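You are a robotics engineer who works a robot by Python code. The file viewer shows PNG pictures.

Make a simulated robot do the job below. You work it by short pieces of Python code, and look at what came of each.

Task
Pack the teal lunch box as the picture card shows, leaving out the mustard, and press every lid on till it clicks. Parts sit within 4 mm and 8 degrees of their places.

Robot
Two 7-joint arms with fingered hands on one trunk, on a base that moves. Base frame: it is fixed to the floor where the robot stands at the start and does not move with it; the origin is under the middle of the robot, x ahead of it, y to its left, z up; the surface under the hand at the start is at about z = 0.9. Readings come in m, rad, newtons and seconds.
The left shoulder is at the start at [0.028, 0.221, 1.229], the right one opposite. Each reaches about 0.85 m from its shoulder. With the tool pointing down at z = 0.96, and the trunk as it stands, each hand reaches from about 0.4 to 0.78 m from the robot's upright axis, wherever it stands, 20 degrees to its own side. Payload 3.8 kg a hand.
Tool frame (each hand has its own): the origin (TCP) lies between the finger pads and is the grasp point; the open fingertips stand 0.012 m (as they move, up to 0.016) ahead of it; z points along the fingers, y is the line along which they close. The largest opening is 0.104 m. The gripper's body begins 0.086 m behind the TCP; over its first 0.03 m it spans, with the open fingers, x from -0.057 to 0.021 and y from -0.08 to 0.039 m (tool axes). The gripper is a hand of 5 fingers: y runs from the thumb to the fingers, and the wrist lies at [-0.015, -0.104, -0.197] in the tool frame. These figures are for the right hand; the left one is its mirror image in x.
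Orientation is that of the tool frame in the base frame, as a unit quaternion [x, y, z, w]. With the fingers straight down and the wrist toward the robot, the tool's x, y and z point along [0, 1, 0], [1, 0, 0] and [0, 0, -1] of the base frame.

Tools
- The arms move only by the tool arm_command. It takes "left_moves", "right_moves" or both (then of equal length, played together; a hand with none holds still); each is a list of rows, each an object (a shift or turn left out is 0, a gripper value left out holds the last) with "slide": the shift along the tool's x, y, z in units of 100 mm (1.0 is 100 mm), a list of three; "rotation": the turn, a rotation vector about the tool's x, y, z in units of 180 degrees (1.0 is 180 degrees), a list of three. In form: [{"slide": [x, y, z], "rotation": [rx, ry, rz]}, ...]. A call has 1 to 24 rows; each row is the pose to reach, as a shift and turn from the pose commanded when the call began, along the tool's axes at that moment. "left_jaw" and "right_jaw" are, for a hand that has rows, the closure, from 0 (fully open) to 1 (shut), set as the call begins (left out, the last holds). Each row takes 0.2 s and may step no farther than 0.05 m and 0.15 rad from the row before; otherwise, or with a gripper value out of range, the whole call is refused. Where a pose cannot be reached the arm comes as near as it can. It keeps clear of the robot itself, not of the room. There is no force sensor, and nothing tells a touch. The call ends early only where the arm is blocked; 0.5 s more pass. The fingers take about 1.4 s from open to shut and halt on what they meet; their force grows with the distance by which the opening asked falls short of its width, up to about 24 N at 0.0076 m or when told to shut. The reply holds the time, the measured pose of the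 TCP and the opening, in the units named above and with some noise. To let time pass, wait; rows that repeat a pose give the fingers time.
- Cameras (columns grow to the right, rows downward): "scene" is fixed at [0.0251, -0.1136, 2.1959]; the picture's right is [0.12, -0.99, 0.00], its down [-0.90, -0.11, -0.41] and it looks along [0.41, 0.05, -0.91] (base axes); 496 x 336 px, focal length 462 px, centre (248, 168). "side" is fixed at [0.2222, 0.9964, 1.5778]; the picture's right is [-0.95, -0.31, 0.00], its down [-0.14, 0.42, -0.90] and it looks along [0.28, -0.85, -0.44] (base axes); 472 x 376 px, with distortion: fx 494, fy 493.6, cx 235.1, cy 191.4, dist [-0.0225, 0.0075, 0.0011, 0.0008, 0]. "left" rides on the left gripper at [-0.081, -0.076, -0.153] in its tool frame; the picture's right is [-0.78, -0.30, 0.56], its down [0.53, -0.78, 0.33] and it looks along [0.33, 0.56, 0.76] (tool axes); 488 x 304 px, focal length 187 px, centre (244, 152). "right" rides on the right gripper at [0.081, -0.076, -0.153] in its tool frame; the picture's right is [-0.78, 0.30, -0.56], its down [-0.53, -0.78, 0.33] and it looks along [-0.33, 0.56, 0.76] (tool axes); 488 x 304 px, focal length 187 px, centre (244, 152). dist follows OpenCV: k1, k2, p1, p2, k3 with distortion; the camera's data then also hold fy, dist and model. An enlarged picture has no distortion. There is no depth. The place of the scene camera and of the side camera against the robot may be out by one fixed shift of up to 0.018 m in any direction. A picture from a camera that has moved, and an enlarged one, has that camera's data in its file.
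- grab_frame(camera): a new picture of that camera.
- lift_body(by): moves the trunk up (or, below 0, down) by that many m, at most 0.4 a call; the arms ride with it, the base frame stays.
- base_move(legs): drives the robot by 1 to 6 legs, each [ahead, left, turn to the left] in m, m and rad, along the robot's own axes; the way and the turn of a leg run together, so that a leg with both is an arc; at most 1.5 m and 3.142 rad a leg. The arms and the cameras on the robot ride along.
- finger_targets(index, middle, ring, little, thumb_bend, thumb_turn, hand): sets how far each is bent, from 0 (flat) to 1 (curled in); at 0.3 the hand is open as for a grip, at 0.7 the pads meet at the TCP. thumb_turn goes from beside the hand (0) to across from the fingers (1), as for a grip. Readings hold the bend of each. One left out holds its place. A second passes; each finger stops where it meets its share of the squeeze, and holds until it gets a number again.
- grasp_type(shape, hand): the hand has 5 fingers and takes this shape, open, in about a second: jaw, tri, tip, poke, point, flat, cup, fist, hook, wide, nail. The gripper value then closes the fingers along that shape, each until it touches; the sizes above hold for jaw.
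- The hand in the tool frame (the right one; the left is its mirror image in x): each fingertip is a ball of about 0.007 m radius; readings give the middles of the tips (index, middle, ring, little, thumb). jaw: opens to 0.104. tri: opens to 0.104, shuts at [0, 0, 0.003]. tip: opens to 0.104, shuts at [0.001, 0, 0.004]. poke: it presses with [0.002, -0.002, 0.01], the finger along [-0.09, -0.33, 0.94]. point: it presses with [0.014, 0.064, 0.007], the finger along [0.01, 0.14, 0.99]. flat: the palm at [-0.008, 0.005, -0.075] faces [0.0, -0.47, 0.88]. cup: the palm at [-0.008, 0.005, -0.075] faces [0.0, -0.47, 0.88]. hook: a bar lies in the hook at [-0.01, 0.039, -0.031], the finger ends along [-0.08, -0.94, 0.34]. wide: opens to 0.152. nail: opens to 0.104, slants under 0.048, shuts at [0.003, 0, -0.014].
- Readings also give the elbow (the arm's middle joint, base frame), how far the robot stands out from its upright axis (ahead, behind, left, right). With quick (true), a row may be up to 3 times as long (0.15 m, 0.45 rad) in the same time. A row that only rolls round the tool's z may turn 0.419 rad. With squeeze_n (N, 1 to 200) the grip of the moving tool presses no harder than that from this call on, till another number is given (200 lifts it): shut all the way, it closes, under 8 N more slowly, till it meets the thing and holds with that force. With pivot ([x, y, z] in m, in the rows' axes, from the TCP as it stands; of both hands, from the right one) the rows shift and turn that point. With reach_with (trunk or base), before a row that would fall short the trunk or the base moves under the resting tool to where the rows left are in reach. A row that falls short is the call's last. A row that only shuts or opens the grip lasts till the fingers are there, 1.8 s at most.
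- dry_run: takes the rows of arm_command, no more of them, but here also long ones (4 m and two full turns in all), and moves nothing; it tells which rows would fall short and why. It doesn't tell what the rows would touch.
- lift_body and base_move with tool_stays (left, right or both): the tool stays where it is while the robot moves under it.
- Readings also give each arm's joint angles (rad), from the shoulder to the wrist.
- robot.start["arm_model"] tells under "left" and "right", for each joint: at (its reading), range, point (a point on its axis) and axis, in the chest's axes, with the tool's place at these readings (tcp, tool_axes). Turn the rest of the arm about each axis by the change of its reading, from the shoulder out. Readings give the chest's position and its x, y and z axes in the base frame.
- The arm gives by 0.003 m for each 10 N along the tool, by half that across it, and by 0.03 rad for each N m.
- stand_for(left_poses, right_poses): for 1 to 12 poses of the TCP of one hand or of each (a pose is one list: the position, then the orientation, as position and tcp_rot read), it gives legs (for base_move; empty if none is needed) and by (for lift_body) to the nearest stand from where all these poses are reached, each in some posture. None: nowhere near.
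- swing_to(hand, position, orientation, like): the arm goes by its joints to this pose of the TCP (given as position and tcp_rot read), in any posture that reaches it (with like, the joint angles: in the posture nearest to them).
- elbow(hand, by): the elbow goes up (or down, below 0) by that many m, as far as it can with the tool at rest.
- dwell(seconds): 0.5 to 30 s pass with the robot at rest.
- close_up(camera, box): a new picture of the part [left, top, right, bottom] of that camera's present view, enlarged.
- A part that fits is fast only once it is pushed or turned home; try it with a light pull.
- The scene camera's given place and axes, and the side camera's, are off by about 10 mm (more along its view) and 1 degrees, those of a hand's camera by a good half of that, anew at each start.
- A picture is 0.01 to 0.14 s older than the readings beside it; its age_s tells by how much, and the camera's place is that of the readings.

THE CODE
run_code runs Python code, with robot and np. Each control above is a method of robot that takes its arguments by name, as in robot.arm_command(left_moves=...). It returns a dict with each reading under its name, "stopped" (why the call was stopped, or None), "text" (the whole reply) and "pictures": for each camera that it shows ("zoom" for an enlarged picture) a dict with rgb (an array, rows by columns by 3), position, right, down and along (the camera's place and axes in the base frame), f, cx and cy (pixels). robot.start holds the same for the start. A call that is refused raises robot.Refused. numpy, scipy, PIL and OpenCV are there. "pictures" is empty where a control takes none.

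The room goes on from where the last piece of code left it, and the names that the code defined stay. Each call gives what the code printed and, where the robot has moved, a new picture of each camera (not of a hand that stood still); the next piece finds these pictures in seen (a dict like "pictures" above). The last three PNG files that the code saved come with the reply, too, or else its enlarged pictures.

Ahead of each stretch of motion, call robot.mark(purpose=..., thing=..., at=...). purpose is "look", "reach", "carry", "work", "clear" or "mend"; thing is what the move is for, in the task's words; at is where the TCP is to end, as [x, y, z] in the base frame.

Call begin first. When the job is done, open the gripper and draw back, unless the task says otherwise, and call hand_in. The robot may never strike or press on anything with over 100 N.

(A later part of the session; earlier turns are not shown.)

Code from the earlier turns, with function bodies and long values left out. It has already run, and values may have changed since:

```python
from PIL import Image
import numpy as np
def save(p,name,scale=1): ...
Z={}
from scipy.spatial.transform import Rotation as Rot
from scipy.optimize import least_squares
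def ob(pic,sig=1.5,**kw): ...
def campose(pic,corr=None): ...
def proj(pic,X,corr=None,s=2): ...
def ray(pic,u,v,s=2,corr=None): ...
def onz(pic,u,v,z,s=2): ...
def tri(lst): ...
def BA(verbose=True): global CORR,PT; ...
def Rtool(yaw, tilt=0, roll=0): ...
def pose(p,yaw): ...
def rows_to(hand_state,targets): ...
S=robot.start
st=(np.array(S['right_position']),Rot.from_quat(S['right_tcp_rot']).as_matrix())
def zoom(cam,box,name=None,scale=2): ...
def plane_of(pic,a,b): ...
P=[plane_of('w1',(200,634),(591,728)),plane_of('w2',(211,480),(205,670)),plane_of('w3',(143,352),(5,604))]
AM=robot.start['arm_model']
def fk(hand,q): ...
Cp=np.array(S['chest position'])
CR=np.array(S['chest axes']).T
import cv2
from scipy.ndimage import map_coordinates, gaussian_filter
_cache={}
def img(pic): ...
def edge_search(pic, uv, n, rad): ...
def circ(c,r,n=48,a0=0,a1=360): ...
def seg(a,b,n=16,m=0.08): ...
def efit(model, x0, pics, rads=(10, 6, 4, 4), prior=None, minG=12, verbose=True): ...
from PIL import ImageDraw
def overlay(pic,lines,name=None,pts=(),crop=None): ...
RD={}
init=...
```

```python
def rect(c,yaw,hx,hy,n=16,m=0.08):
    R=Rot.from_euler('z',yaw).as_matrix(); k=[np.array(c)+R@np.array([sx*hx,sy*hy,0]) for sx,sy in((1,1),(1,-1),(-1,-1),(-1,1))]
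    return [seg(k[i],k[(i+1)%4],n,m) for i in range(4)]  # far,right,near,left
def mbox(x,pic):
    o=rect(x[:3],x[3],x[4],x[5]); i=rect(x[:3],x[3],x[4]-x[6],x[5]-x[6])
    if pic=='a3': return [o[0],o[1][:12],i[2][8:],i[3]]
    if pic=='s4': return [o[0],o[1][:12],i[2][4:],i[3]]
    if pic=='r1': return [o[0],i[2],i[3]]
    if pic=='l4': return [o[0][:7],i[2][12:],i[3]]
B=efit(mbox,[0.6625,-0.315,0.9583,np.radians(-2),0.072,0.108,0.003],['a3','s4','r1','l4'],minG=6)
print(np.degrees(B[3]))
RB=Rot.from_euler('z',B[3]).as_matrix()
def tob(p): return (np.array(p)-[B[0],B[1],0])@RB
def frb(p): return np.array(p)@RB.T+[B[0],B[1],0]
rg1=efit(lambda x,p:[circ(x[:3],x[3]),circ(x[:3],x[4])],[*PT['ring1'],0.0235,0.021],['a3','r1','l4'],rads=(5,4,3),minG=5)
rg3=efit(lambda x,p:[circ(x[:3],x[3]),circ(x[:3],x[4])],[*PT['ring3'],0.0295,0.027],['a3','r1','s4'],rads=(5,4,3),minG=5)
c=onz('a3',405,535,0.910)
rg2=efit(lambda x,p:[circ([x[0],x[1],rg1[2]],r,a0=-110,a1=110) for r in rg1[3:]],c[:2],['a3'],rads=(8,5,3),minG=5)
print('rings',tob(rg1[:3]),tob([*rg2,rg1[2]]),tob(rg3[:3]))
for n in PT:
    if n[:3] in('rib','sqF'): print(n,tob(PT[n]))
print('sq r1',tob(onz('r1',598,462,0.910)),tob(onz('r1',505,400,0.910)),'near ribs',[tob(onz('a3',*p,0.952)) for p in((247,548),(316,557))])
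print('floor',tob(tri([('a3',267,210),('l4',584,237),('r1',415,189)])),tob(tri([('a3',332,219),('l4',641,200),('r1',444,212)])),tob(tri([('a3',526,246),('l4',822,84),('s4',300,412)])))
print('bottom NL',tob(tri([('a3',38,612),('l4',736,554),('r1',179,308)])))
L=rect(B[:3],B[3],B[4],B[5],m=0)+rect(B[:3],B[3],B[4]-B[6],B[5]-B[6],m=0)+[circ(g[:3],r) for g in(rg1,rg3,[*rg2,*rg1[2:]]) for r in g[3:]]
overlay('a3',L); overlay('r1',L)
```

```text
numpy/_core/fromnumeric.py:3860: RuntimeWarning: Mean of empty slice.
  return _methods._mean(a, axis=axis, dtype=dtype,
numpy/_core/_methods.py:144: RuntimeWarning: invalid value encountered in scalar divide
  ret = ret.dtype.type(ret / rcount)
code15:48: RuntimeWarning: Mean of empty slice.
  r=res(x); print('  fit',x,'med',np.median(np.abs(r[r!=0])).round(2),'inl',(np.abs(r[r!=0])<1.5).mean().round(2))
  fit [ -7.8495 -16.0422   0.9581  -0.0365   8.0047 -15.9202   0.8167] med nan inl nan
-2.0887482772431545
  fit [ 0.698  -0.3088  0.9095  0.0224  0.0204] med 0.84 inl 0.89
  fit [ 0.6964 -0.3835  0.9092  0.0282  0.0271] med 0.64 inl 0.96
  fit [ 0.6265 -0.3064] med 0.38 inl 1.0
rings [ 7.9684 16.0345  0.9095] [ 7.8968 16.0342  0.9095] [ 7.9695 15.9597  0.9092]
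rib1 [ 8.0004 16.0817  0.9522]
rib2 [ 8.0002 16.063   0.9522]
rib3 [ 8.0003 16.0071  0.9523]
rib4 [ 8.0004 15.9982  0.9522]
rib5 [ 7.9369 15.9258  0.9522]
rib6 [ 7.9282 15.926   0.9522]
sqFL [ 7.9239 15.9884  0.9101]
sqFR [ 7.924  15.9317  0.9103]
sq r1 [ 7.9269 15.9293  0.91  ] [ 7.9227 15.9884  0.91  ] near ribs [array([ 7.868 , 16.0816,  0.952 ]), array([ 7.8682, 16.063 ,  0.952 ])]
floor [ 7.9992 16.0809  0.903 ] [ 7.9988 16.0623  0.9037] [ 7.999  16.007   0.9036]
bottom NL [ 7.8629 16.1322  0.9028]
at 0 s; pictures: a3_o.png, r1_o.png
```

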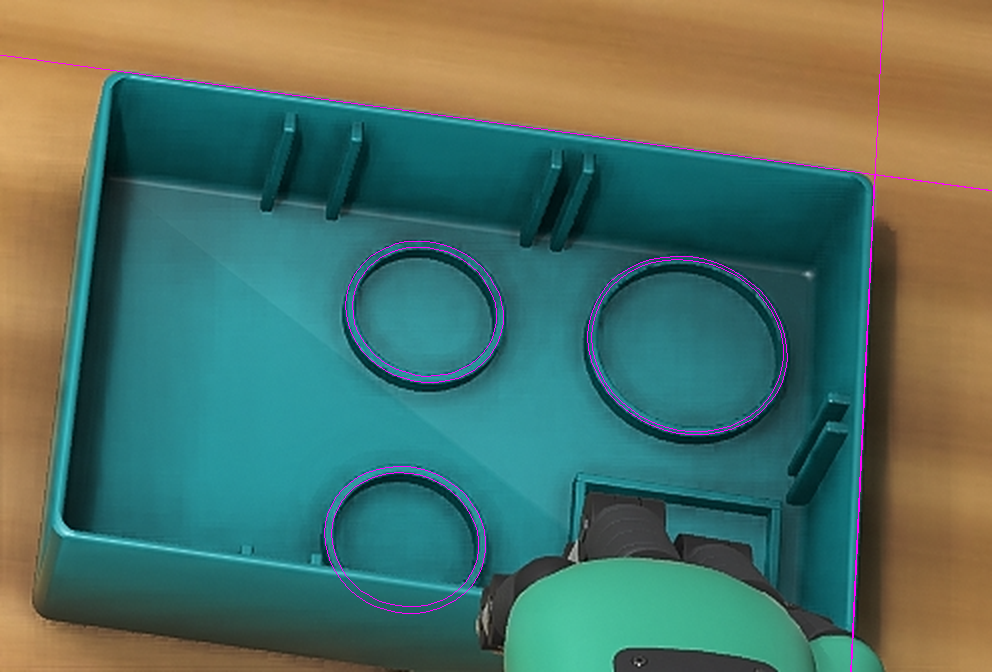

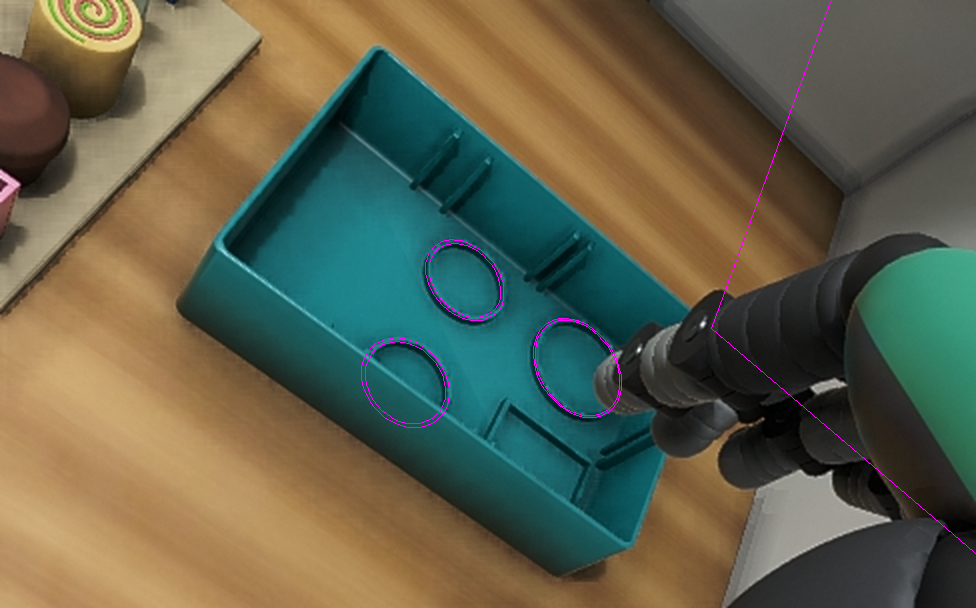

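```python
def mbox(x,pic):
    o=rect(x[:3],x[3],x[4],x[5]); i=rect(x[:3],x[3],x[4]-0.0025,x[5]-0.0025)
    if pic=='a3': return [o[0],o[1][:12],i[2][8:],i[3]]
    if pic=='s4': return [o[0],o[1][:12],i[2][4:],i[3]]
    if pic=='r1': return [o[0],i[2],i[3]]
    if pic=='l4': return [o[0][:7],i[2][12:],i[3]]
B=efit(mbox,[0.6625,-0.315,0.9583,np.radians(-2),0.072,0.108],['a3','s4','r1','l4'],minG=6,prior=[.01,.01,.01,.1,.01,.01])
print(np.degrees(B[3]))
RB=Rot.from_euler('z',B[3]).as_matrix()
print('rings',tob(rg1[:3]),tob([*rg2,rg1[2]]),tob(rg3[:3]))
for n in PT:
    if n[:3] in('rib','sqF'): print(n,tob(PT[n]))
print('sq r1',tob(onz('r1',598,462,0.910)),tob(onz('r1',505,400,0.910)),'near ribs',[tob(onz('a3',*p,0.952)) for p in((247,548),(316,557))])
print('floor',tob(tri([('a3',267,210),('l4',584,237),('r1',415,189)])))
L=rect(B[:3],B[3],B[4],B[5],m=0)+rect(B[:3],B[3],B[4]-.0025,B[5]-.0025,m=0)+rect([B[0],B[1],0.9015],B[3],B[4],B[5],m=0)
overlay('a3',L); overlay('s4',L); overlay('l4',L)
```

```text
fit [ 0.6622 -0.3145  0.9582 -0.0369  0.0722  0.1072] med 0.37 inl 0.91
-2.1133674496326726
rings [0.0356 0.007  0.9095] [-0.0359  0.0068  0.9095] [ 0.0368 -0.0677  0.9092]
rib1 [0.0676 0.0543 0.9522]
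rib2 [0.0675 0.0356 0.9522]
rib3 [ 0.0676 -0.0203  0.9523]
rib4 [ 0.0677 -0.0292  0.9522]
rib5 [ 0.0042 -0.1016  0.9522]
rib6 [-0.0045 -0.1015  0.9522]
sqFL [-0.0088 -0.039   0.9101]
sqFR [-0.0087 -0.0957  0.9103]
sq r1 [-0.0058 -0.0981  0.91  ] [-0.01  -0.039  0.91 ] near ribs [array([-0.0647,  0.0541,  0.952 ]), array([-0.0645,  0.0355,  0.952 ])]
floor [0.0664 0.0534 0.903 ]
at 0 s; pictures: a3_o.png, s4_o.png, l4_o.png
```

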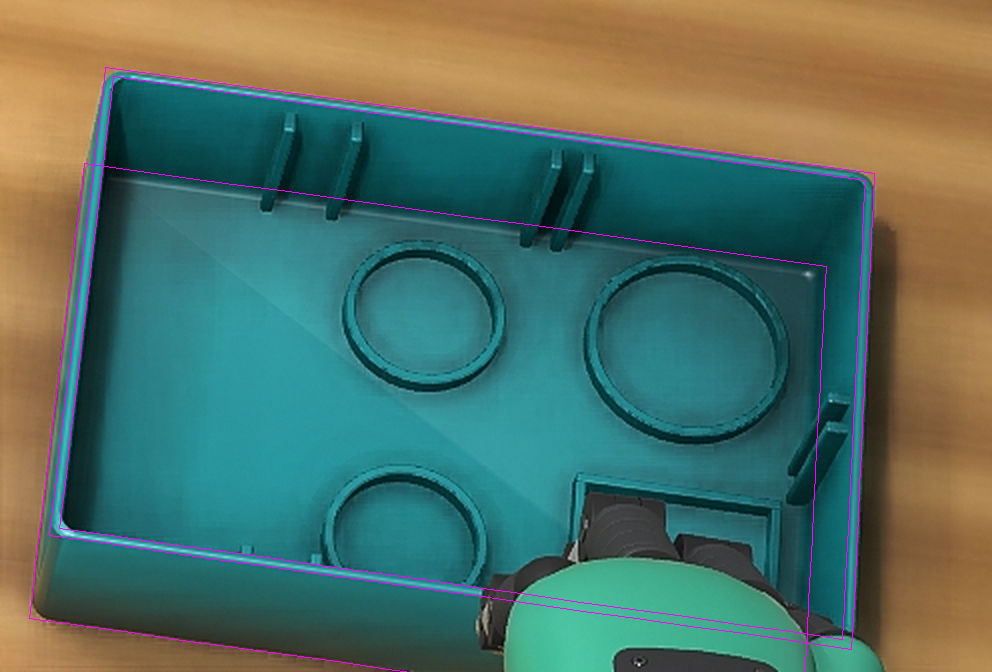

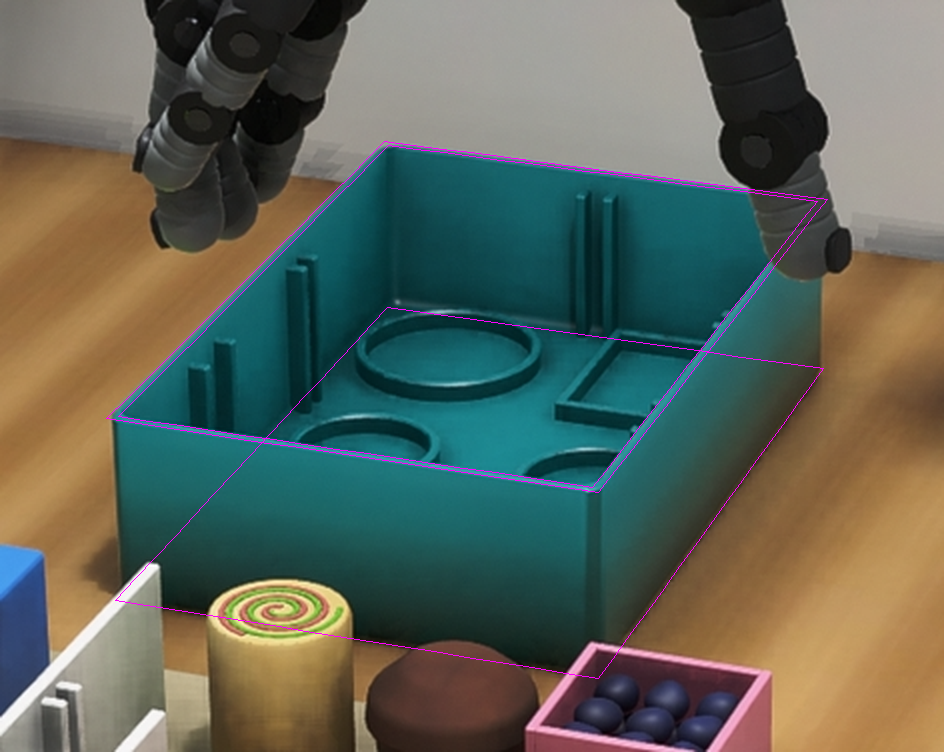

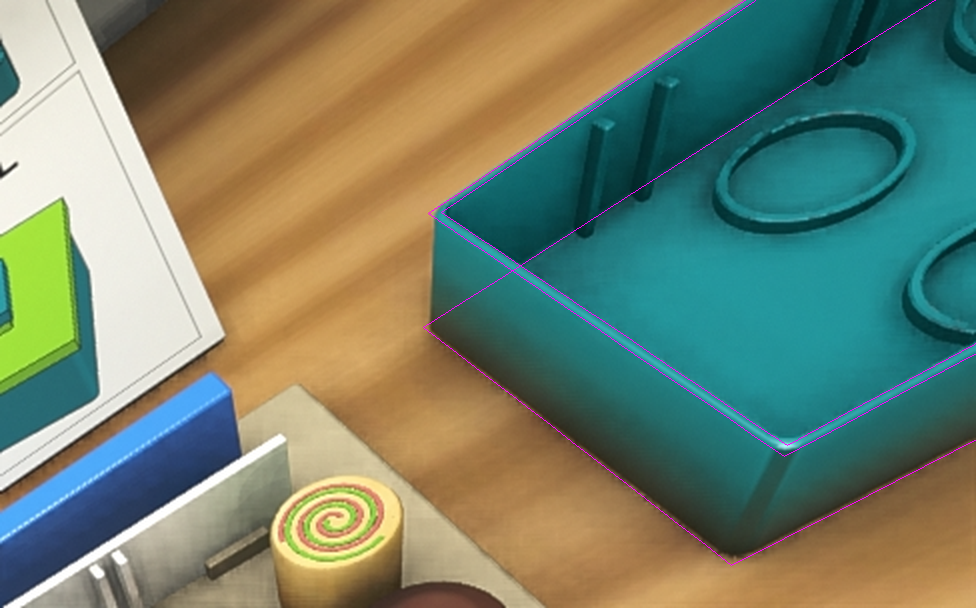

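```python
# rectify card onto its plane, then fit an orthographic drawing
cBL=tri([('0scene',304,214),('0side',181,577)]); cBR=tri([('0scene',560,246),('0right',391,133),('0side',347,410)]); cTL=tri([('0scene',299,32),('0side',25,342)]); cTR=tri([('0scene',583,66),('0side',238,230)])
e1=(cBR-cBL+cTR-cTL); e1/=np.linalg.norm(e1); e2=(cTL-cBL+cTR-cBR); e2-=e1*(e1@e2); e2/=np.linalg.norm(e2); nn=np.cross(e1,e2); c0=(cBL+cBR+cTL+cTR)/4
def oncard(pic,u,v):
    t,d=ray(pic,u,v); X=t+d*((c0-t)@nn)/(d@nn); return np.array([(X-c0)@e1,(X-c0)@e2])
def rectify(pic,a,b,w,h,res=1000):
    gx,gy=np.meshgrid(np.linspace(a,a+w,res),np.linspace(b+h,b,int(res*h/w)))
    uv=proj(pic,c0+gx[...,None]*e1+gy[...,None]*e2)/2-0.5
    return cv2.remap(np.asarray(Z[pic]['rgb']).astype('uint8'),uv[...,0].astype('f4'),uv[...,1].astype('f4'),cv2.INTER_CUBIC)
a=oncard('c1',104,540); b=oncard('c1',812,135); print(a,b)
Image.fromarray(rectify('c1',a[0]-0.005,a[1]-0.005,b[0]-a[0]+0.01,b[1]-a[1]+0.01)).save('rc1.png')
a=oncard('c2',95,580); b=oncard('c2',850,180); print(a,b)
Image.fromarray(rectify('c2',a[0]-0.005,a[1]-0.005,b[0]-a[0]+0.01,b[1]-a[1]+0.01)).save('rc2.png')
```

```text
[-0.1815 -0.0161] [-0.0213  0.0999]
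[ 0.0211 -0.0156] [0.1804 0.1   ]
at 0 s; pictures: rc1.png, rc2.png
```

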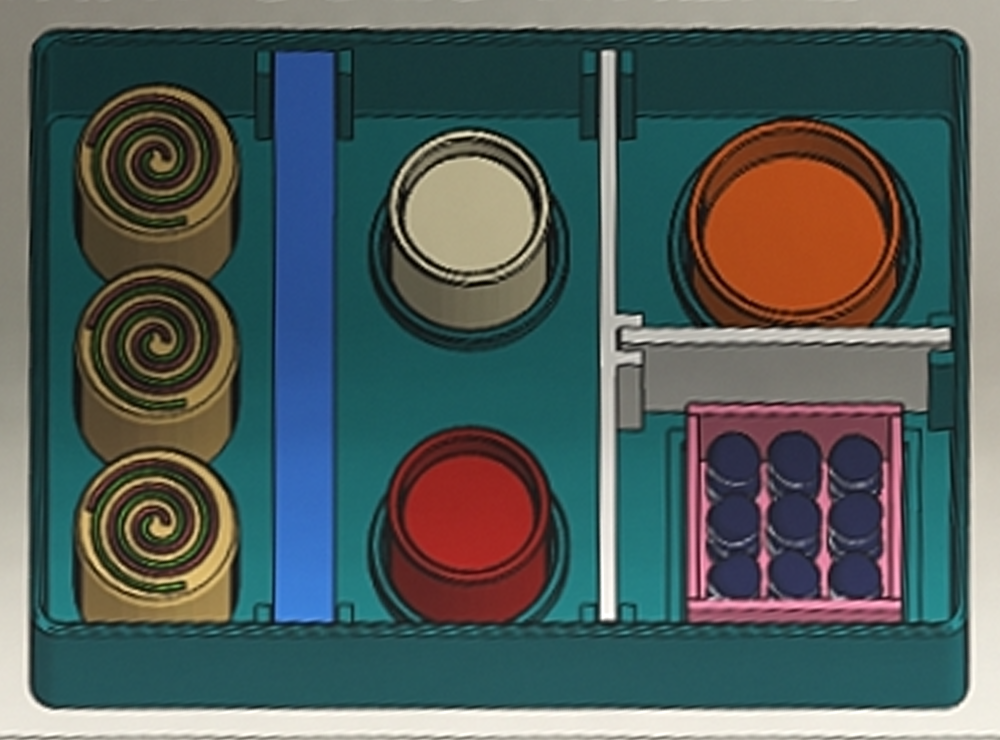

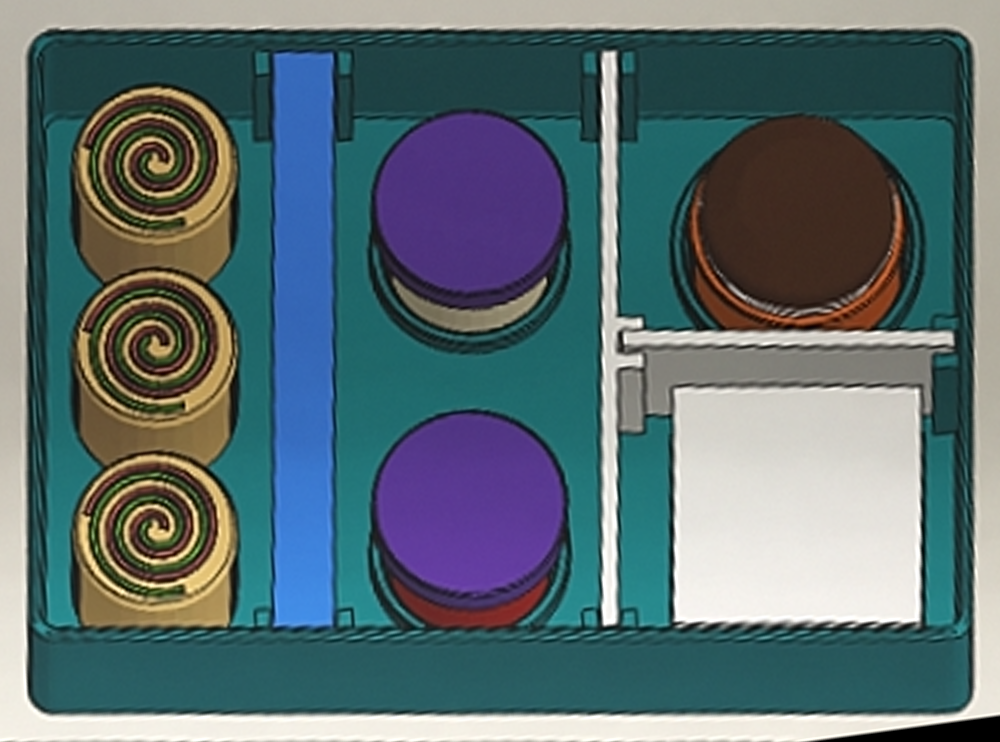

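```python
import io,contextlib
tests={'cup pick':([0.549,0.04,0.925],-90),'cup place':(frb([0.0365,-0.044,0.92]),-92),'tub pick':([0.554,-0.117,0.942],-92),'tub place':(frb([-0.0365,-0.0675,0.937]),-92),
'mayo pick':([0.482,0.02,0.94],0),'mayo up':([0.482,0.02,1.02],0),'rollC':([0.485,0.084,0.95],0),'rollC up':([0.485,0.084,1.03],0),'rollB up45':([0.488,-0.039,1.03],-45),'wlid':([0.478,-0.113,0.917],0),'wlid up':([0.478,-0.113,0.99],0),'wlid-90':([0.478,-0.113,0.917],-90),
'ice pick':([0.733,-0.06,0.95],0),'ld place':(frb([0,-0.025,0.945]),88),'ld up':(frb([0,-0.025,1.01]),88),'green':([0.678,0.157,0.925],0),'fork':([0.5,0.21,0.915],0),'fork up':([0.5,0.21,1.0],0),'cover':([0.55,0.18,0.915],0)}
for dx,dy in((0.125,0.10),(0.09,0.10)):
    print('==',dx,dy)
    for k,(p,y) in tests.items():
        t=robot.dry_run(right_moves=rows_to(st,[(np.array(p)-[dx,dy,0],Rtool(y))]))['text'].split('right fingertips')[0].strip()
        if 'every row' not in t: print(k,t[36:230])
```

```text
== 0.125 0.1
wlid up row 1: joint 4 at its end (1 is at the shoulder); short by 0.062 m and 0.0 rad; the last pose is in reach with the trunk moved by 0.1 m; with reach_with the robot looks for a place from which th
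== 0.09 0.1
ld place row 1: the arm is stretched; short by 0.021 m and 0.105 rad; the last pose is in reach with the trunk moved by -0.1 m; with reach_with the robot looks for a place from which the rows are in reac
ld up row 1: the arm is stretched; short by 0.015 m and 0.087 rad; the last pose is in reach with the trunk moved by -0.1 m; with reach_with the robot looks for a place from which the rows are in reac
at 0 s; pictures: scene, side
```

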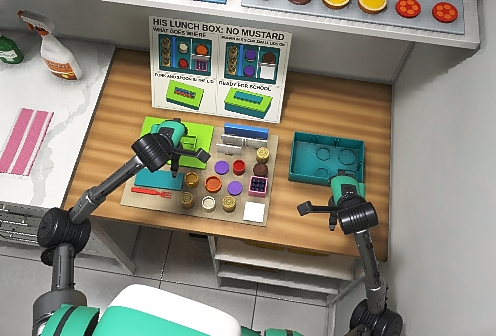

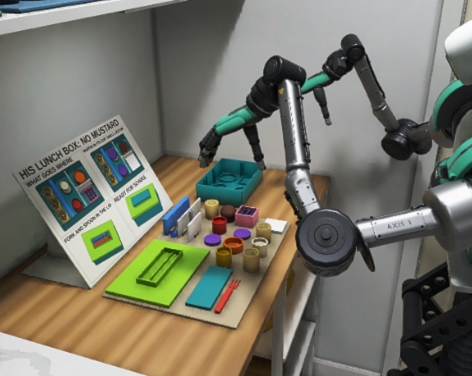

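```python
LOG=[]
def show(r,h='right'):
    print('t',r['time'],'stop',r['stopped'],'pos',r[h+'_position'],'w',r[h+'_grip_width'],'elbow',r[h+'_elbow'],'q',r[h+'_joint angles'])
robot.mark(purpose='reach',thing='muffin cup',at=[0.557,-0.203,1.15])
r=robot.base_move(legs=[[0.12,0.10,0.0]]); LOG.append(r); print(r['text'])
r=robot.grasp_type(shape='tip',hand='right'); LOG.append(r); print(r['text'])
```

```text
time: 2.1
left_position: [0.6419, 0.189, 1.1686]
left_tcp_rot: [0.708, 0.707, -0.001, 0.0]
left_grip_width: 0.1038
left_shape: jaw
left_bend: [0.3, 0.3, 0.3, 0.3, 0.3, 0.97]
left_fingertips: [[-0.0063, 0.0591, 0.0032], [0.0113, 0.0594, 0.0042], [0.028, 0.0606, -0.0006], [0.0427, 0.0575, -0.0189], [-0.0003, -0.0587, 0.002]]
left_joint angles: [1.272, 0.41, -0.721, 1.817, 0.707, -1.941, 0.824]
left_elbow: [0.4138, 0.4203, 1.1523]
right_position: [0.5557, -0.2026, 1.1516]
right_tcp_rot: [0.706, 0.708, -0.002, 0.0]
right_grip_width: 0.1032
right_shape: jaw
right_bend: [0.3, 0.3, 0.3, 0.3, 0.3, 0.97]
right_fingertips: [[0.0066, 0.0583, 0.003], [-0.0109, 0.0586, 0.0035], [-0.0278, 0.0602, -0.0002], [-0.0421, 0.0573, -0.0185], [-0.0001, -0.0598, 0.0025]]
right_joint angles: [0.702, 0.771, 0.033, 2.18, 0.876, -2.007, 0.431]
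right_elbow: [0.2939, -0.3246, 1.0769]
trunk travel left (down, up): [-0.303, 0.154]
robot x, y, heading: [0.1178, 0.1019, -0.003]
stands out: [0.599, 0.387, 0.395, 0.502]
chest position: [0.1068, 0.102, 1.232]
chest axes: [[0.9979, -0.0009, -0.0649], [0.0009, 1.0, -0.0009], [0.0649, 0.0009, 0.9979]]
time: 3.0
left_position: [0.6395, 0.1865, 1.1697]
left_tcp_rot: [0.708, 0.706, 0.0, 0.0]
left_grip_width: 0.1038
left_shape: jaw
left_bend: [0.3, 0.3, 0.3, 0.3, 0.3, 0.97]
left_fingertips: [[-0.0063, 0.0591, 0.0032], [0.0113, 0.0594, 0.0042], [0.028, 0.0606, -0.0006], [0.0427, 0.0575, -0.0189], [-0.0003, -0.0587, 0.002]]
left_joint angles: [1.271, 0.41, -0.721, 1.817, 0.707, -1.941, 0.824]
left_elbow: [0.4099, 0.4199, 1.1489]
right_position: [0.554, -0.2031, 1.1518]
right_tcp_rot: [0.707, 0.707, -0.001, 0.0]
right_grip_width: 0.0978
right_shape: tip
right_bend: [0.31, 0.9, 0.93, 0.91, 0.33, 0.97]
right_fingertips: [[0.0001, 0.058, 0.0018], [-0.0088, -0.0044, -0.0424], [-0.0238, -0.0069, -0.0523], [-0.0353, -0.0093, -0.0546], [-0.0001, -0.0598, 0.0025]]
right_joint angles: [0.702, 0.771, 0.033, 2.18, 0.876, -2.007, 0.433]
right_elbow: [0.2939, -0.3246, 1.0769]
trunk travel left (down, up): [-0.303, 0.154]
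robot x, y, heading: [0.1175, 0.1016, -0.005]
stands out: [0.597, 0.387, 0.394, 0.503]
chest position: [0.1057, 0.1007, 1.2312]
chest axes: [[0.998, -0.001, -0.0635], [0.001, 1.0, 0.0002], [0.0635, -0.0003, 0.998]]
at 3 s; pictures: scene, right, left, side
```

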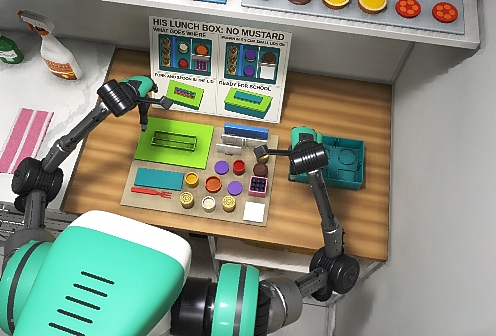

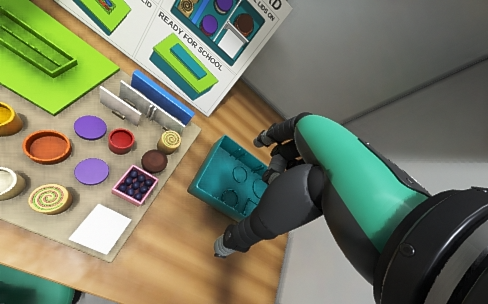

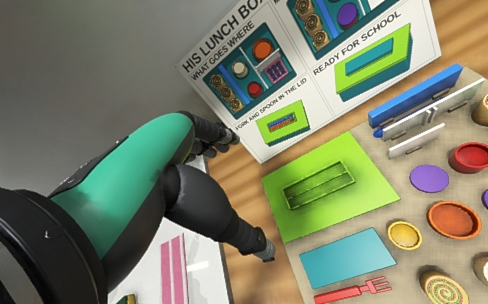

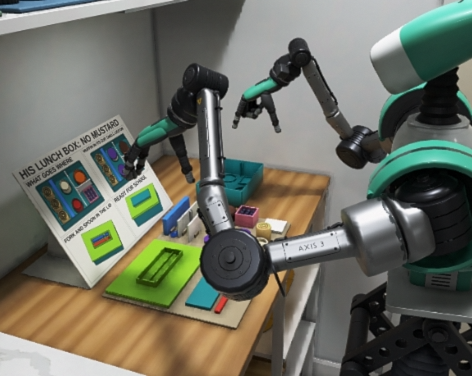

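```python
zoom('side',[225,80,295,140],'h2')
zoom('right',[180,110,310,265],'h3')
zoom('right',[0,70,210,260],'r3');
```

```text
at 6 s; pictures: h2.png, h3.png, r3.png
```

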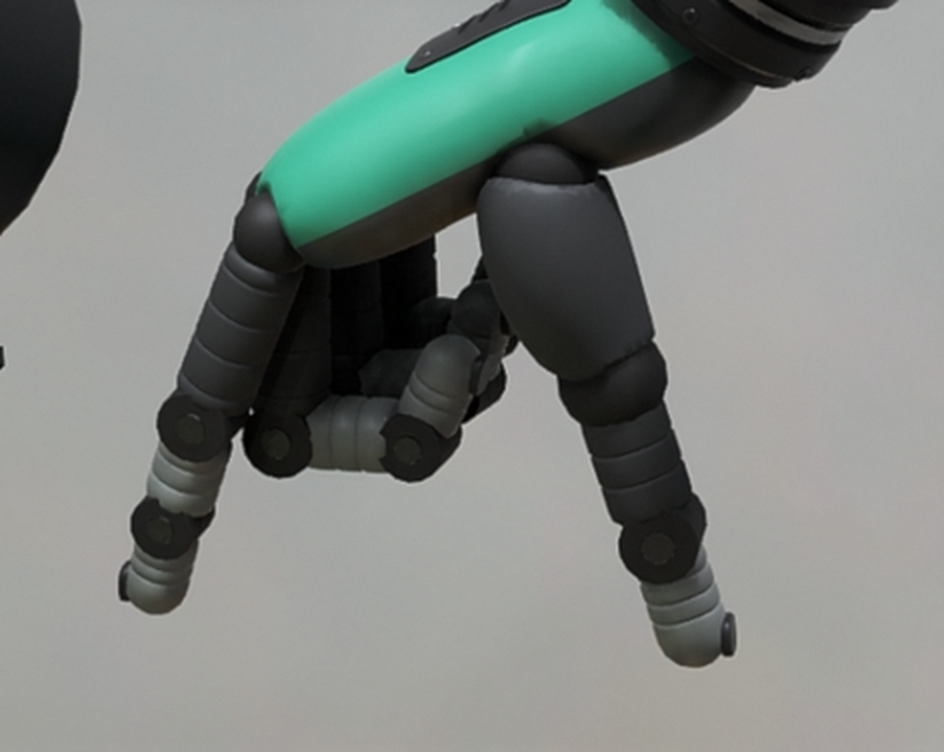

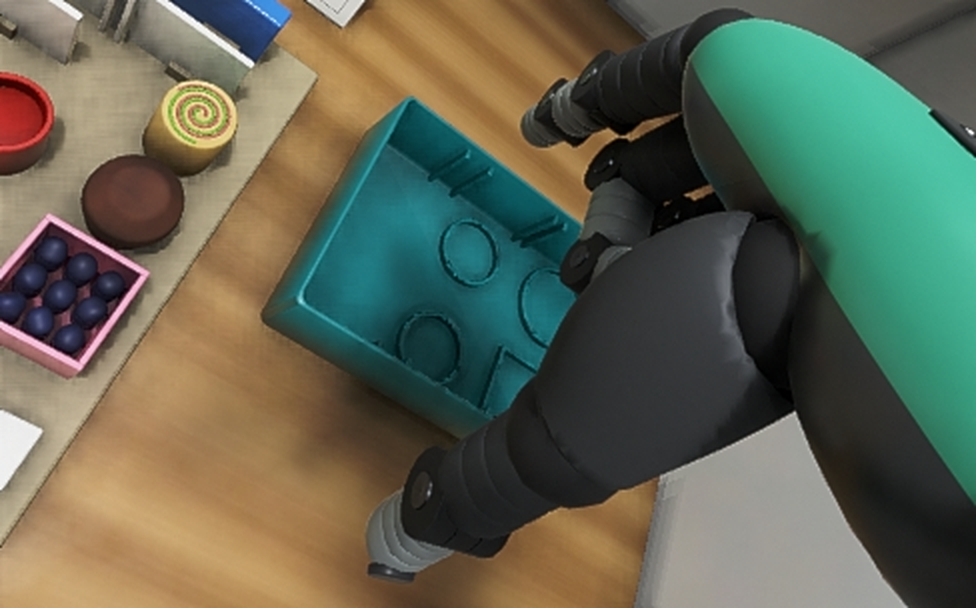

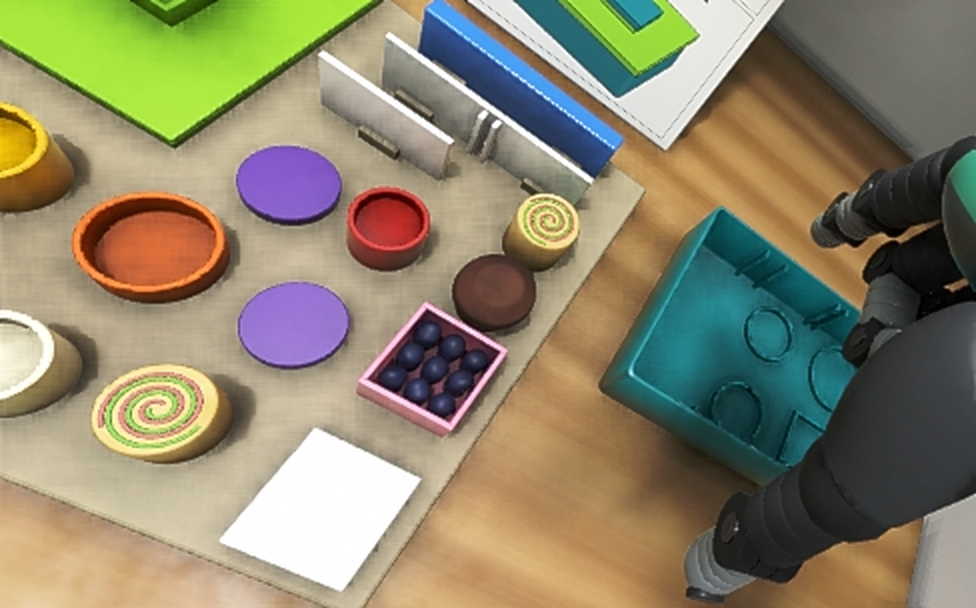

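```python
zoom('left',[255,125,440,304],'l5')
zoom('left',[350,55,488,170],'l6')
zoom('scene',[120,110,225,210],'a5');
```

```text
at 9 s; pictures: l5.png, l6.png, a5.png
```

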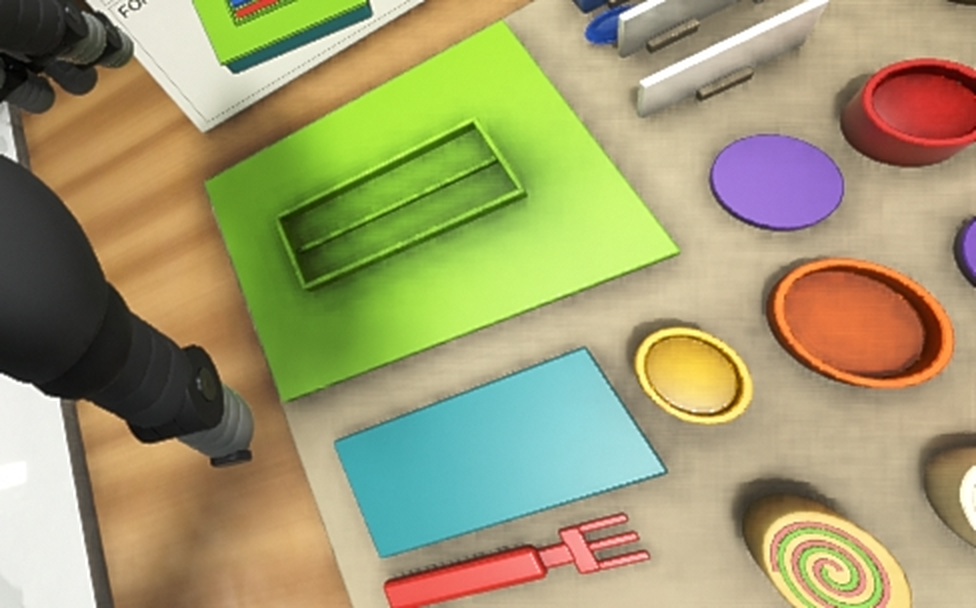

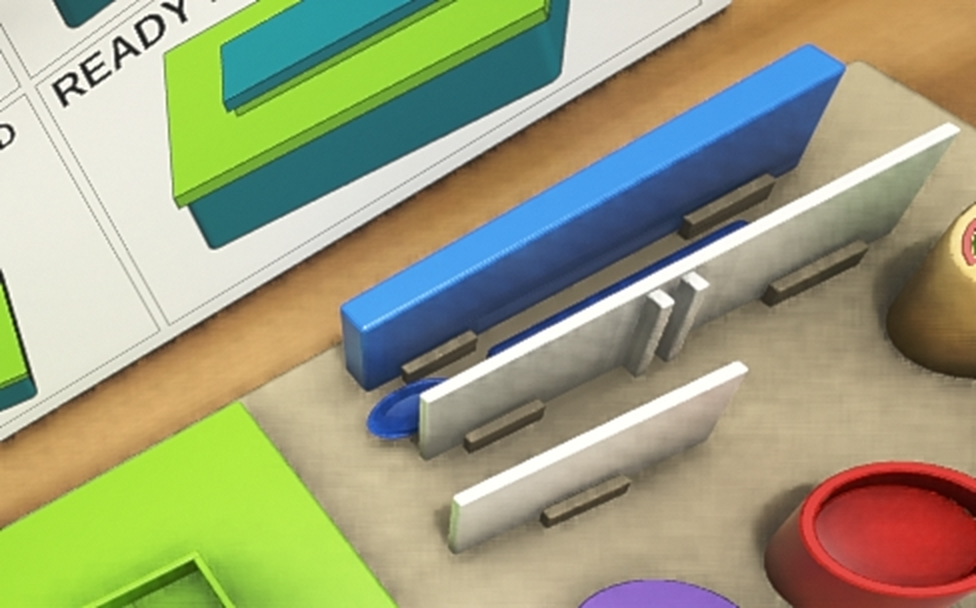

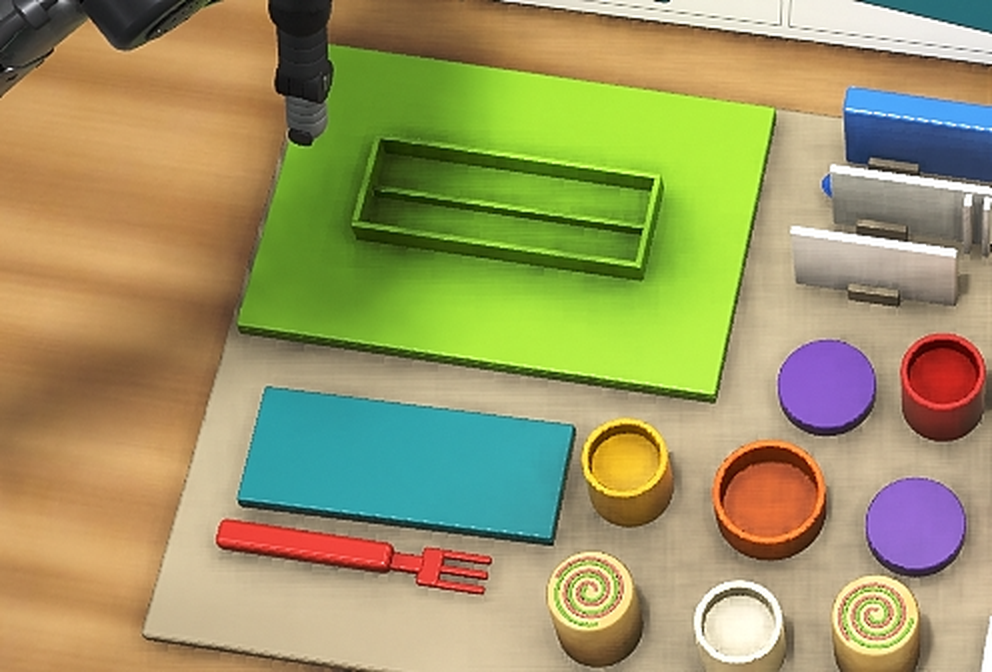

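```python
def rd(r,h): return np.array(r[h+'_position']),Rot.from_quat(r[h+'_tcp_rot']).as_matrix()
def est_cmd(h,r,n=14):
    rng=np.random.default_rng(0); tips=np.array(r[h+'_fingertips']); A=[];Bq=[]
    for i in range(n):
        s=rng.uniform(-0.12,0.12,3)
        d=robot.dry_run(**{h+'_moves':[{'slide':(s*10).tolist()}]})
        A.append(tips+s); Bq.append(np.array(d[h+' fingertips at the last pose, as now bent (base frame)']))
    A=np.vstack(A);Bq=np.vstack(Bq); R=Rot.align_vectors(Bq-Bq.mean(0),A-A.mean(0))[0].as_matrix(); p=Bq.mean(0)-R@A.mean(0)
    print(h,'cmd',p,'rot err deg',np.degrees(Rot.from_matrix(R@Rtool(0).T).as_rotvec()),'res',np.abs(A@R.T+p-Bq).max())
    return p,R
CMD={h:est_cmd(h,LOG[-1]) for h in('left','right')}
for k in('h3','r3','l5','l6'): print(k,Z[k]['position'],Z[k]['along'])
for k in('left','right'): print(k,seen[k]['position'],seen[k]['along'])
for h,k in(('left','l5'),('right','r3')):
    p,R=CMD[h]; print(R.T@(Z[k]['position']-p),R.T@Z[k]['right'],R.T@Z[k]['down'],R.T@Z[k]['along'])
```

```text
left cmd [0.6391 0.1875 1.1698] rot err deg [-0.0355 -0.0098 -0.0694] res 0.0010982163654951194
right cmd [ 0.5551 -0.2035  1.1542] rot err deg [-0.0364  0.1509  0.002 ] res 0.004089997558096137
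h3 [ 0.4786 -0.1209  1.3047] [ 0.5556 -0.3343 -0.7613]
r3 [ 0.4786 -0.1209  1.3047] [ 0.5555 -0.3343 -0.7613]
l5 [0.5643 0.1048 1.3213] [ 0.5561  0.3323 -0.7618]
l6 [0.5643 0.1048 1.3213] [ 0.5561  0.3323 -0.7618]
left [0.5643 0.1049 1.3212] [ 0.5561  0.3323 -0.7618]
right [ 0.4786 -0.1208  1.3047] [ 0.5556 -0.3345 -0.7612]
[-0.0829 -0.0747 -0.1515] [-0.7759 -0.2973  0.5564] [ 0.5356 -0.7765  0.3319] [0.3334 0.5556 0.7617]
[ 0.0825 -0.0769 -0.1504] [-0.7773  0.2934 -0.5567] [-0.5335 -0.7765  0.3354] [-0.3338  0.5575  0.76  ]
at 15 s; pictures: scene, side
```

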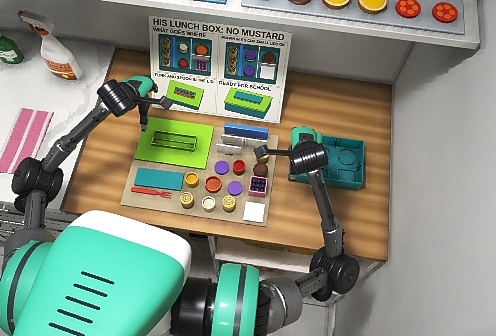

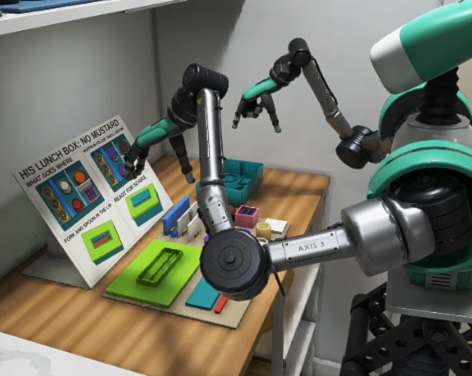

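```python
def est_cmd(h,r,n=20,use=(0,4)):
    rng=np.random.default_rng(0); tips=np.array(r[h+'_fingertips'])[list(use)]; A=[];Bq=[]
    for i in range(n):
        s=rng.uniform(-0.12,0.12,3)
        d=robot.dry_run(**{h+'_moves':[{'slide':(s*10).tolist()}]})
        A.append(tips+s); Bq.append(np.array(d[h+' fingertips at the last pose, as now bent (base frame)'])[list(use)])
    A=np.vstack(A);Bq=np.vstack(Bq); R=Rot.align_vectors(Bq-Bq.mean(0),A-A.mean(0))[0].as_matrix(); p=Bq.mean(0)-R@A.mean(0)
    print(h,'cmd',p,'rot err deg',np.degrees(Rot.from_matrix(R@Rtool(0).T).as_rotvec()),'res',np.abs(A@R.T+p-Bq).max())
    return p,R
CMD['right']=est_cmd('right',LOG[-1])
p,R=CMD['right']; k='r3'; print(R.T@(Z[k]['position']-p))
print(robot.dry_run(right_moves=[{'slide':[0,0,0]}])['text'])
ob('r3',wFL=(316,428),wFR=(420,477),wNR=(343,590),wNL=(220,541),bFL=(427,303),bFR=(508,351),bNR=(445,435),bNL=(359,380),rollA=(551,219),rollB=(157,408),sdL=(321,53),sdR=(452,141),ldL=(388,35),ldR=(592,180),iFR=(623,141),trFR=(646,187),gNR=(173,140))
ob('h3',bFL=(50,214),bFR=(150,272),bNR=(72,377),rollA=(202,111),ldR=(252,62),iFR=(291,14),trFR=(318,75),xFL=(410,99),xNL=(299,302),rib1=(467,152),rib2=(491,170),rib3=(556,219),rib4=(566,227),ring1=(469,252),sqFL=(501,346))
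ob('l5',gFL=(205,182),gFR=(503,21),gNR=(679,252),gNL=(284,401),cFL=(277,217),cFR=(476,119),cNR=(525,195),cNL=(305,290),tFL=(335,441),tFR=(585,347),tNR=(667,471),tNL=(382,557),rollC=(830,571))
ob('l6',iFL=(340,308),iNL=(362,331),iFR=(808,43),iNR=(846,67),ldL=(423,399),ldR=(955,127),sdL=(457,500),sdR=(744,365),gFR=(241,403),cFR=(197,553))
ob('a5',gFR=(775,108),gNR=(716,393),gNL=(238,325),cFL=(378,138),cFR=(662,176),cNR=(643,266),cNL=(352,225),tFL=(266,387),tFR=(575,425),tNR=(554,537),tNL=(238,499),trNL=(143,634))
BA()
```

```text
right cmd [ 0.5548 -0.2029  1.1515] rot err deg [ 0.0387  0.0675 -0.0888] res 0.0009873194078307002
[ 0.082  -0.0765 -0.153 ]
every row is in reach
right fingertips at the last pose, as now bent (base frame): [[0.613, -0.203, 1.149], [0.551, -0.212, 1.198], [0.548, -0.228, 1.206], [0.547, -0.24, 1.212], [0.495, -0.203, 1.149]]
scene [ 7.0921 -0.8792 -1.1851] [0.405  1.2036 0.4176]
side [-16.231    1.65     5.4435] [0.1044 0.5492 0.9161]
left [-1.1134 -0.7025  0.5258] [ 0.3954 -0.013   0.252 ]
right [-0.8713  2.1257 -1.1156] [-0.2466  0.2112 -0.1711]
a2 rms 0.77 []
l2 rms 0.76 []
r2 rms 0.66 []
s2 rms 0.52 []
l1 rms 0.76 [('ldL', [0.1, 2.5])]
a1 rms 0.71 []
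s1 rms 0.37 []
a4 rms 1.09 [('gFL', [2.2, -0.9]), ('gNR', [-0.7, 2.3]), ('cNR', [-2.1, -0.3])]
l3 rms 0.82 [('gNL', [-2.1, 1.5])]
s3 rms 0.75 [('gFL', [-0.2, 2.0])]
a3 rms 0.64 []
l4 rms 0.97 [('xNL', [2.1, 2.0])]
r1 rms 0.67 []
s4 rms 0.96 [('xFL', [0.9, 2.4])]
r3 rms 0.98 [('bNR', [3.2, -2.7])]
h3 rms 1.3 [('bNR', [4.1, -3.7]), ('ldR', [0.1, 2.8])]
l5 rms 0.88 [('cNR', [1.2, -3.3])]
l6 rms 0.59 []
a5 rms 0.67 [('cFL', [0.4, -2.4])]
bFL [ 0.5809 -0.0941  0.9468] [2.6 2.6 2.5]
bFR [ 0.5781 -0.143   0.9469] [2.6 2.6 2.5]
bNL [ 0.5319 -0.0912  0.9468] [2.6 2.6 2.5]
bNR [ 0.5286 -0.14    0.947 ] [2.6 2.6 2.5]
cFL [0.71   0.2211 0.9325] [2.6 2.6 2.5]
cFR [0.7027 0.0874 0.9324] [2.6 2.6 2.5]
cNL [0.6611 0.2238 0.9326] [2.6 2.6 2.5]
cNR [0.6547 0.0886 0.9325] [2.6 2.6 2.5]
gFL [0.7634 0.2632 0.9192] [2.6 2.7 2.5]
gFR [0.7521 0.0412 0.9189] [2.6 2.6 2.5]
gNL [0.6121 0.2698 0.9187] [2.6 2.6 2.5]
gNR [0.6018 0.0487 0.9188] [2.6 2.6 2.5]
iFL [0.7446 0.0045 0.9583] [2.6 2.6 2.5]
iFR [ 0.7378 -0.132   0.9584] [2.6 2.6 2.5]
iNL [0.7328 0.0048 0.9583] [2.6 2.6 2.5]
iNR [ 0.7255 -0.1314  0.9583] [2.6 2.6 2.5]
ldL [0.701  0.0067 0.9598] [2.6 2.6 2.5]
ldR [ 0.6938 -0.1299  0.9599] [2.6 2.6 2.5]
rib1 [ 0.7322 -0.2648  0.9524] [2.7 2.6 2.5]
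rib2 [ 0.7312 -0.2836  0.9524] [2.7 2.6 2.5]
rib3 [ 0.7287 -0.3396  0.9524] [2.7 2.7 2.5]
rib4 [ 0.7283 -0.3486  0.9523] [2.7 2.7 2.6]
rib5 [ 0.6615 -0.4179  0.9522] [2.7 2.7 2.6]
rib6 [ 0.6528 -0.4173  0.9522] [2.7 2.7 2.6]
ring1 [ 0.6979 -0.3103  0.9098] [2.7 2.7 2.6]
ring3 [ 0.6958 -0.385   0.9099] [2.7 2.7 2.6]
rollA [ 0.6563 -0.1223  0.9557] [2.6 2.6 2.5]
rollB [ 0.4896 -0.0385  0.9558] [2.6 2.6 2.5]
rollC [0.4874 0.084  0.9557] [2.6 2.6 2.5]
sdL [0.6676 0.0204 0.9599] [2.6 2.6 2.5]
sdR [ 0.6639 -0.0547  0.96  ] [2.6 2.6 2.5]
sqFL [ 0.6515 -0.3547  0.9099] [2.7 2.7 2.6]
sqFR [ 0.6491 -0.4114  0.9101] [2.7 2.7 2.6]
tFL [0.5834 0.2508 0.9179] [2.6 2.6 2.5]
tFR [0.5797 0.1097 0.9178] [2.6 2.6 2.5]
tNL [0.5273 0.2523 0.9178] [2.6 2.6 2.5]
tNR [0.5245 0.1106 0.9177] [2.6 2.6 2.5]
trFL [0.7705 0.2682 0.9078] [2.8 2.8 2.5]
trFR [ 0.748  -0.1676  0.9078] [2.7 2.6 2.5]
trNL [0.4633 0.2836 0.9079] [2.6 2.6 2.5]
trNR [ 0.4415 -0.1526  0.9078] [2.6 2.6 2.5]
wFL [ 0.5085 -0.0869  0.9181] [2.6 2.6 2.5]
wFR [ 0.5061 -0.1424  0.9182] [2.6 2.6 2.5]
wNL [ 0.453  -0.0841  0.9182] [2.6 2.6 2.5]
wNR [ 0.4504 -0.1397  0.9184] [2.6 2.6 2.5]
xFL [ 0.7368 -0.2142  0.9585] [2.6 2.6 2.5]
xFR [ 0.7277 -0.4245  0.9582] [2.7 2.7 2.5]
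xNL [ 0.5965 -0.2081  0.9582] [2.6 2.6 2.5]
xNR [ 0.5879 -0.4197  0.9583] [2.8 2.8 2.5]
at 19 s; pictures: scene, side
```

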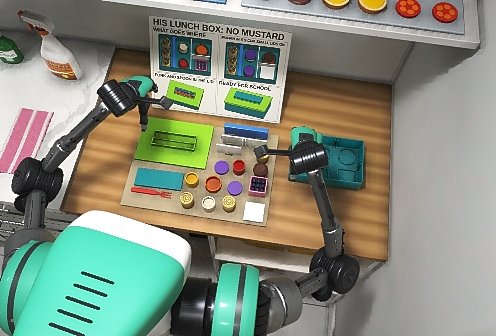

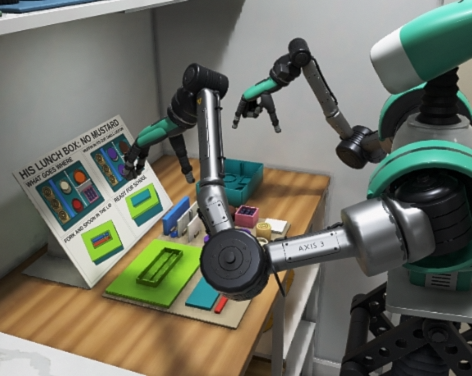

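```python
from scipy.spatial.transform import Slerp
def make_path(start,wps,blend=0.03,vmax=0.04,wmax=0.13,v0=0.35,v1=0.25,acc=0.3,n=None):
    P=[np.array(start[0],float)]+[np.array(w[0],float) for w in wps]; Rs=Rot.from_matrix([start[1]]+[w[1] for w in wps])
    cost=[max(np.linalg.norm(P[i+1]-P[i])/vmax,(Rs[i].inv()*Rs[i+1]).magnitude()/wmax,1e-6) for i in range(len(wps))]
    T=np.concatenate([[0],np.cumsum(cost)]); sl=Slerp(T,Rs); P=np.array(P)
    def lin(t): return np.array([np.interp(t,T,P[:,k]) for k in range(3)])
    def pos(t):
        for i in range(1,len(T)-1):
            b=min(blend/vmax,cost[i-1]/2,cost[i]/2)
            if abs(t-T[i])<b:
                u=(t-T[i]+b)/(2*b); return (1-u)**2*lin(T[i]-b)+2*u*(1-u)*P[i]+u*u*lin(T[i]+b)
        return lin(t)
    L=T[-1]; N=n or 1
    while True:
        s=np.array([min(1,v0+acc*i,v1+acc*(N-1-i)) for i in range(N)])
        if s.sum()>=L or n: break
        N+=1
    ts=np.clip(np.cumsum(s)/s.sum()*L,0,L)
    return [(pos(t),sl(t).as_matrix()) for t in ts]
HIST=[]
def commit(h,r,rows):
    CMD[h]=(rows[-1][0].copy(),rows[-1][1].copy())
def go(wps,jaw=None,sq=None,left=None,hold=0,dry=False,check=True,quiet=False,**kw):
    rows=make_path(CMD['right'],wps,**kw) if wps else []
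    rows+=[rows[-1] if rows else CMD['right']]*hold
    a={'right_moves':rows_to(CMD['right'],rows)}
    if left is not None:
        left=left+[left[-1]]*(len(rows)-len(left)); a['left_moves']=rows_to(CMD['left'],left)
    assert len(rows)<=24,len(rows)
    if dry or (check and wps):
        d=robot.dry_run(**a)['text']
        if dry or 'every row is in reach' not in d:
            print(len(rows),'rows:',d.split('right fingertips')[0])
            if dry: return
            raise RuntimeError('not in reach')
    if jaw is not None: a['right_jaw']=float(jaw)
    if sq is not None: a['squeeze_n']=sq
    r=robot.arm_command(**a); LOG.append(r); commit('right',r,rows)
    if left is not None: commit('left',r,left)
    HIST.append((CMD['right'],r))
    p,R=rd(r,'right'); tp=np.array(r['right_fingertips'])
    if not quiet or r['stopped']:
        print(f"t {r['time']} n {len(rows)} stop {r['stopped']} cmd {CMD['right'][0]} err {((p-CMD['right'][0])*1000).round(1)} rot {np.degrees(Rot.from_matrix(R@CMD['right'][1].T).as_rotvec()).round(2)} w {r['right_grip_width']} idx {tp[0]} th {tp[4]} elbow {r['right_elbow']} chest z {r['chest position'][2]}")
    if r['stopped']: print(r['text']); raise RuntimeError('stopped')
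    return r
def refit_round(k):
    pics=['a2','l2','s2','r2','r3'] if k not in('rollA','ketch') else ['a1','l1','s1','r2','r3']
    if k in('must','rollC','mayo'): pics=['a2','l2','s2','l5'] if k!='mayo' else ['a2','l2','s2']
    return efit(lambda x,p:[circ(x[:3],x[3])],RD[k]+np.r_[PT['rollB']-rb0,0],pics,rads=(10,6,4),verbose=False)
rb0=np.array([0.4878,-0.0386,0.9558])
cupc=tri([('a2',351,213),('l2',275,240),('s2',353,433)]); print(cupc)
def ty(yaw): return Rtool(yaw)[:,1]
g=cupc-0.0232*ty(-45); g[2]=0.975
lp=make_path(CMD['left'],[([0.42,0.52,1.14],Rtool(45)),([0.22,0.70,1.02],Rtool(88))],blend=0.1,vmax=0.047,wmax=0.14,v0=0.5)
print(len(lp))
wps=[([0.545,-0.09,1.10],Rtool(-22)),([g[0],g[1],1.02],Rtool(-45)),(g,Rtool(-45))]
go(wps,left=lp,n=len(lp),blend=0.06,v0=0.1,acc=0.15,dry=True)
robot.mark(purpose='reach',thing='muffin cup',at=g.tolist())
r=go(wps,left=lp,n=len(lp),blend=0.06,v0=0.1,acc=0.15,jaw=0.75); print(r['text'])
```

```text
[0.5514 0.0164 0.9305]
17
17 rows: left hand would fall short: row 10, 11, 12, 13, 14, 15, 16, 17 (row 10: joint 4 at its end (1 is at the shoulder); short by 0.034 m and 0.087 rad; another posture of the arm reaches the last pose; with reach_with the robot looks for a place from which the rows are in reach)
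left fingertips at the last pose, as now bent (base frame): [[0.228, 0.758, 1.017], [0.211, 0.759, 1.016], [0.194, 0.761, 1.02], [0.179, 0.758, 1.039], [0.218, 0.641, 1.018]]

17 rows: left hand would fall short: row 10, 11, 12, 13, 14, 15, 16, 17 (row 10: joint 4 at its end (1 is at the shoulder); short by 0.034 m and 0.087 rad; another posture of the arm reaches the last pose; with reach_with the robot looks for a place from which the rows are in reach)
left fingertips at the last pose, as now bent (base frame): [[0.228, 0.758, 1.017], [0.211, 0.759, 1.016], [0.194, 0.761, 1.02], [0.179, 0.758, 1.039], [0.218, 0.641, 1.018]]

Traceback (most recent call last):
  File "code25", line 60, in <module>
    r=go(wps,left=lp,n=len(lp),blend=0.06,v0=0.1,acc=0.15,jaw=0.75); print(r['text'])
  File "code25", line 36, in go
    raise RuntimeError('not in reach')
RuntimeError: not in reach
at 21 s; pictures: scene, side
```

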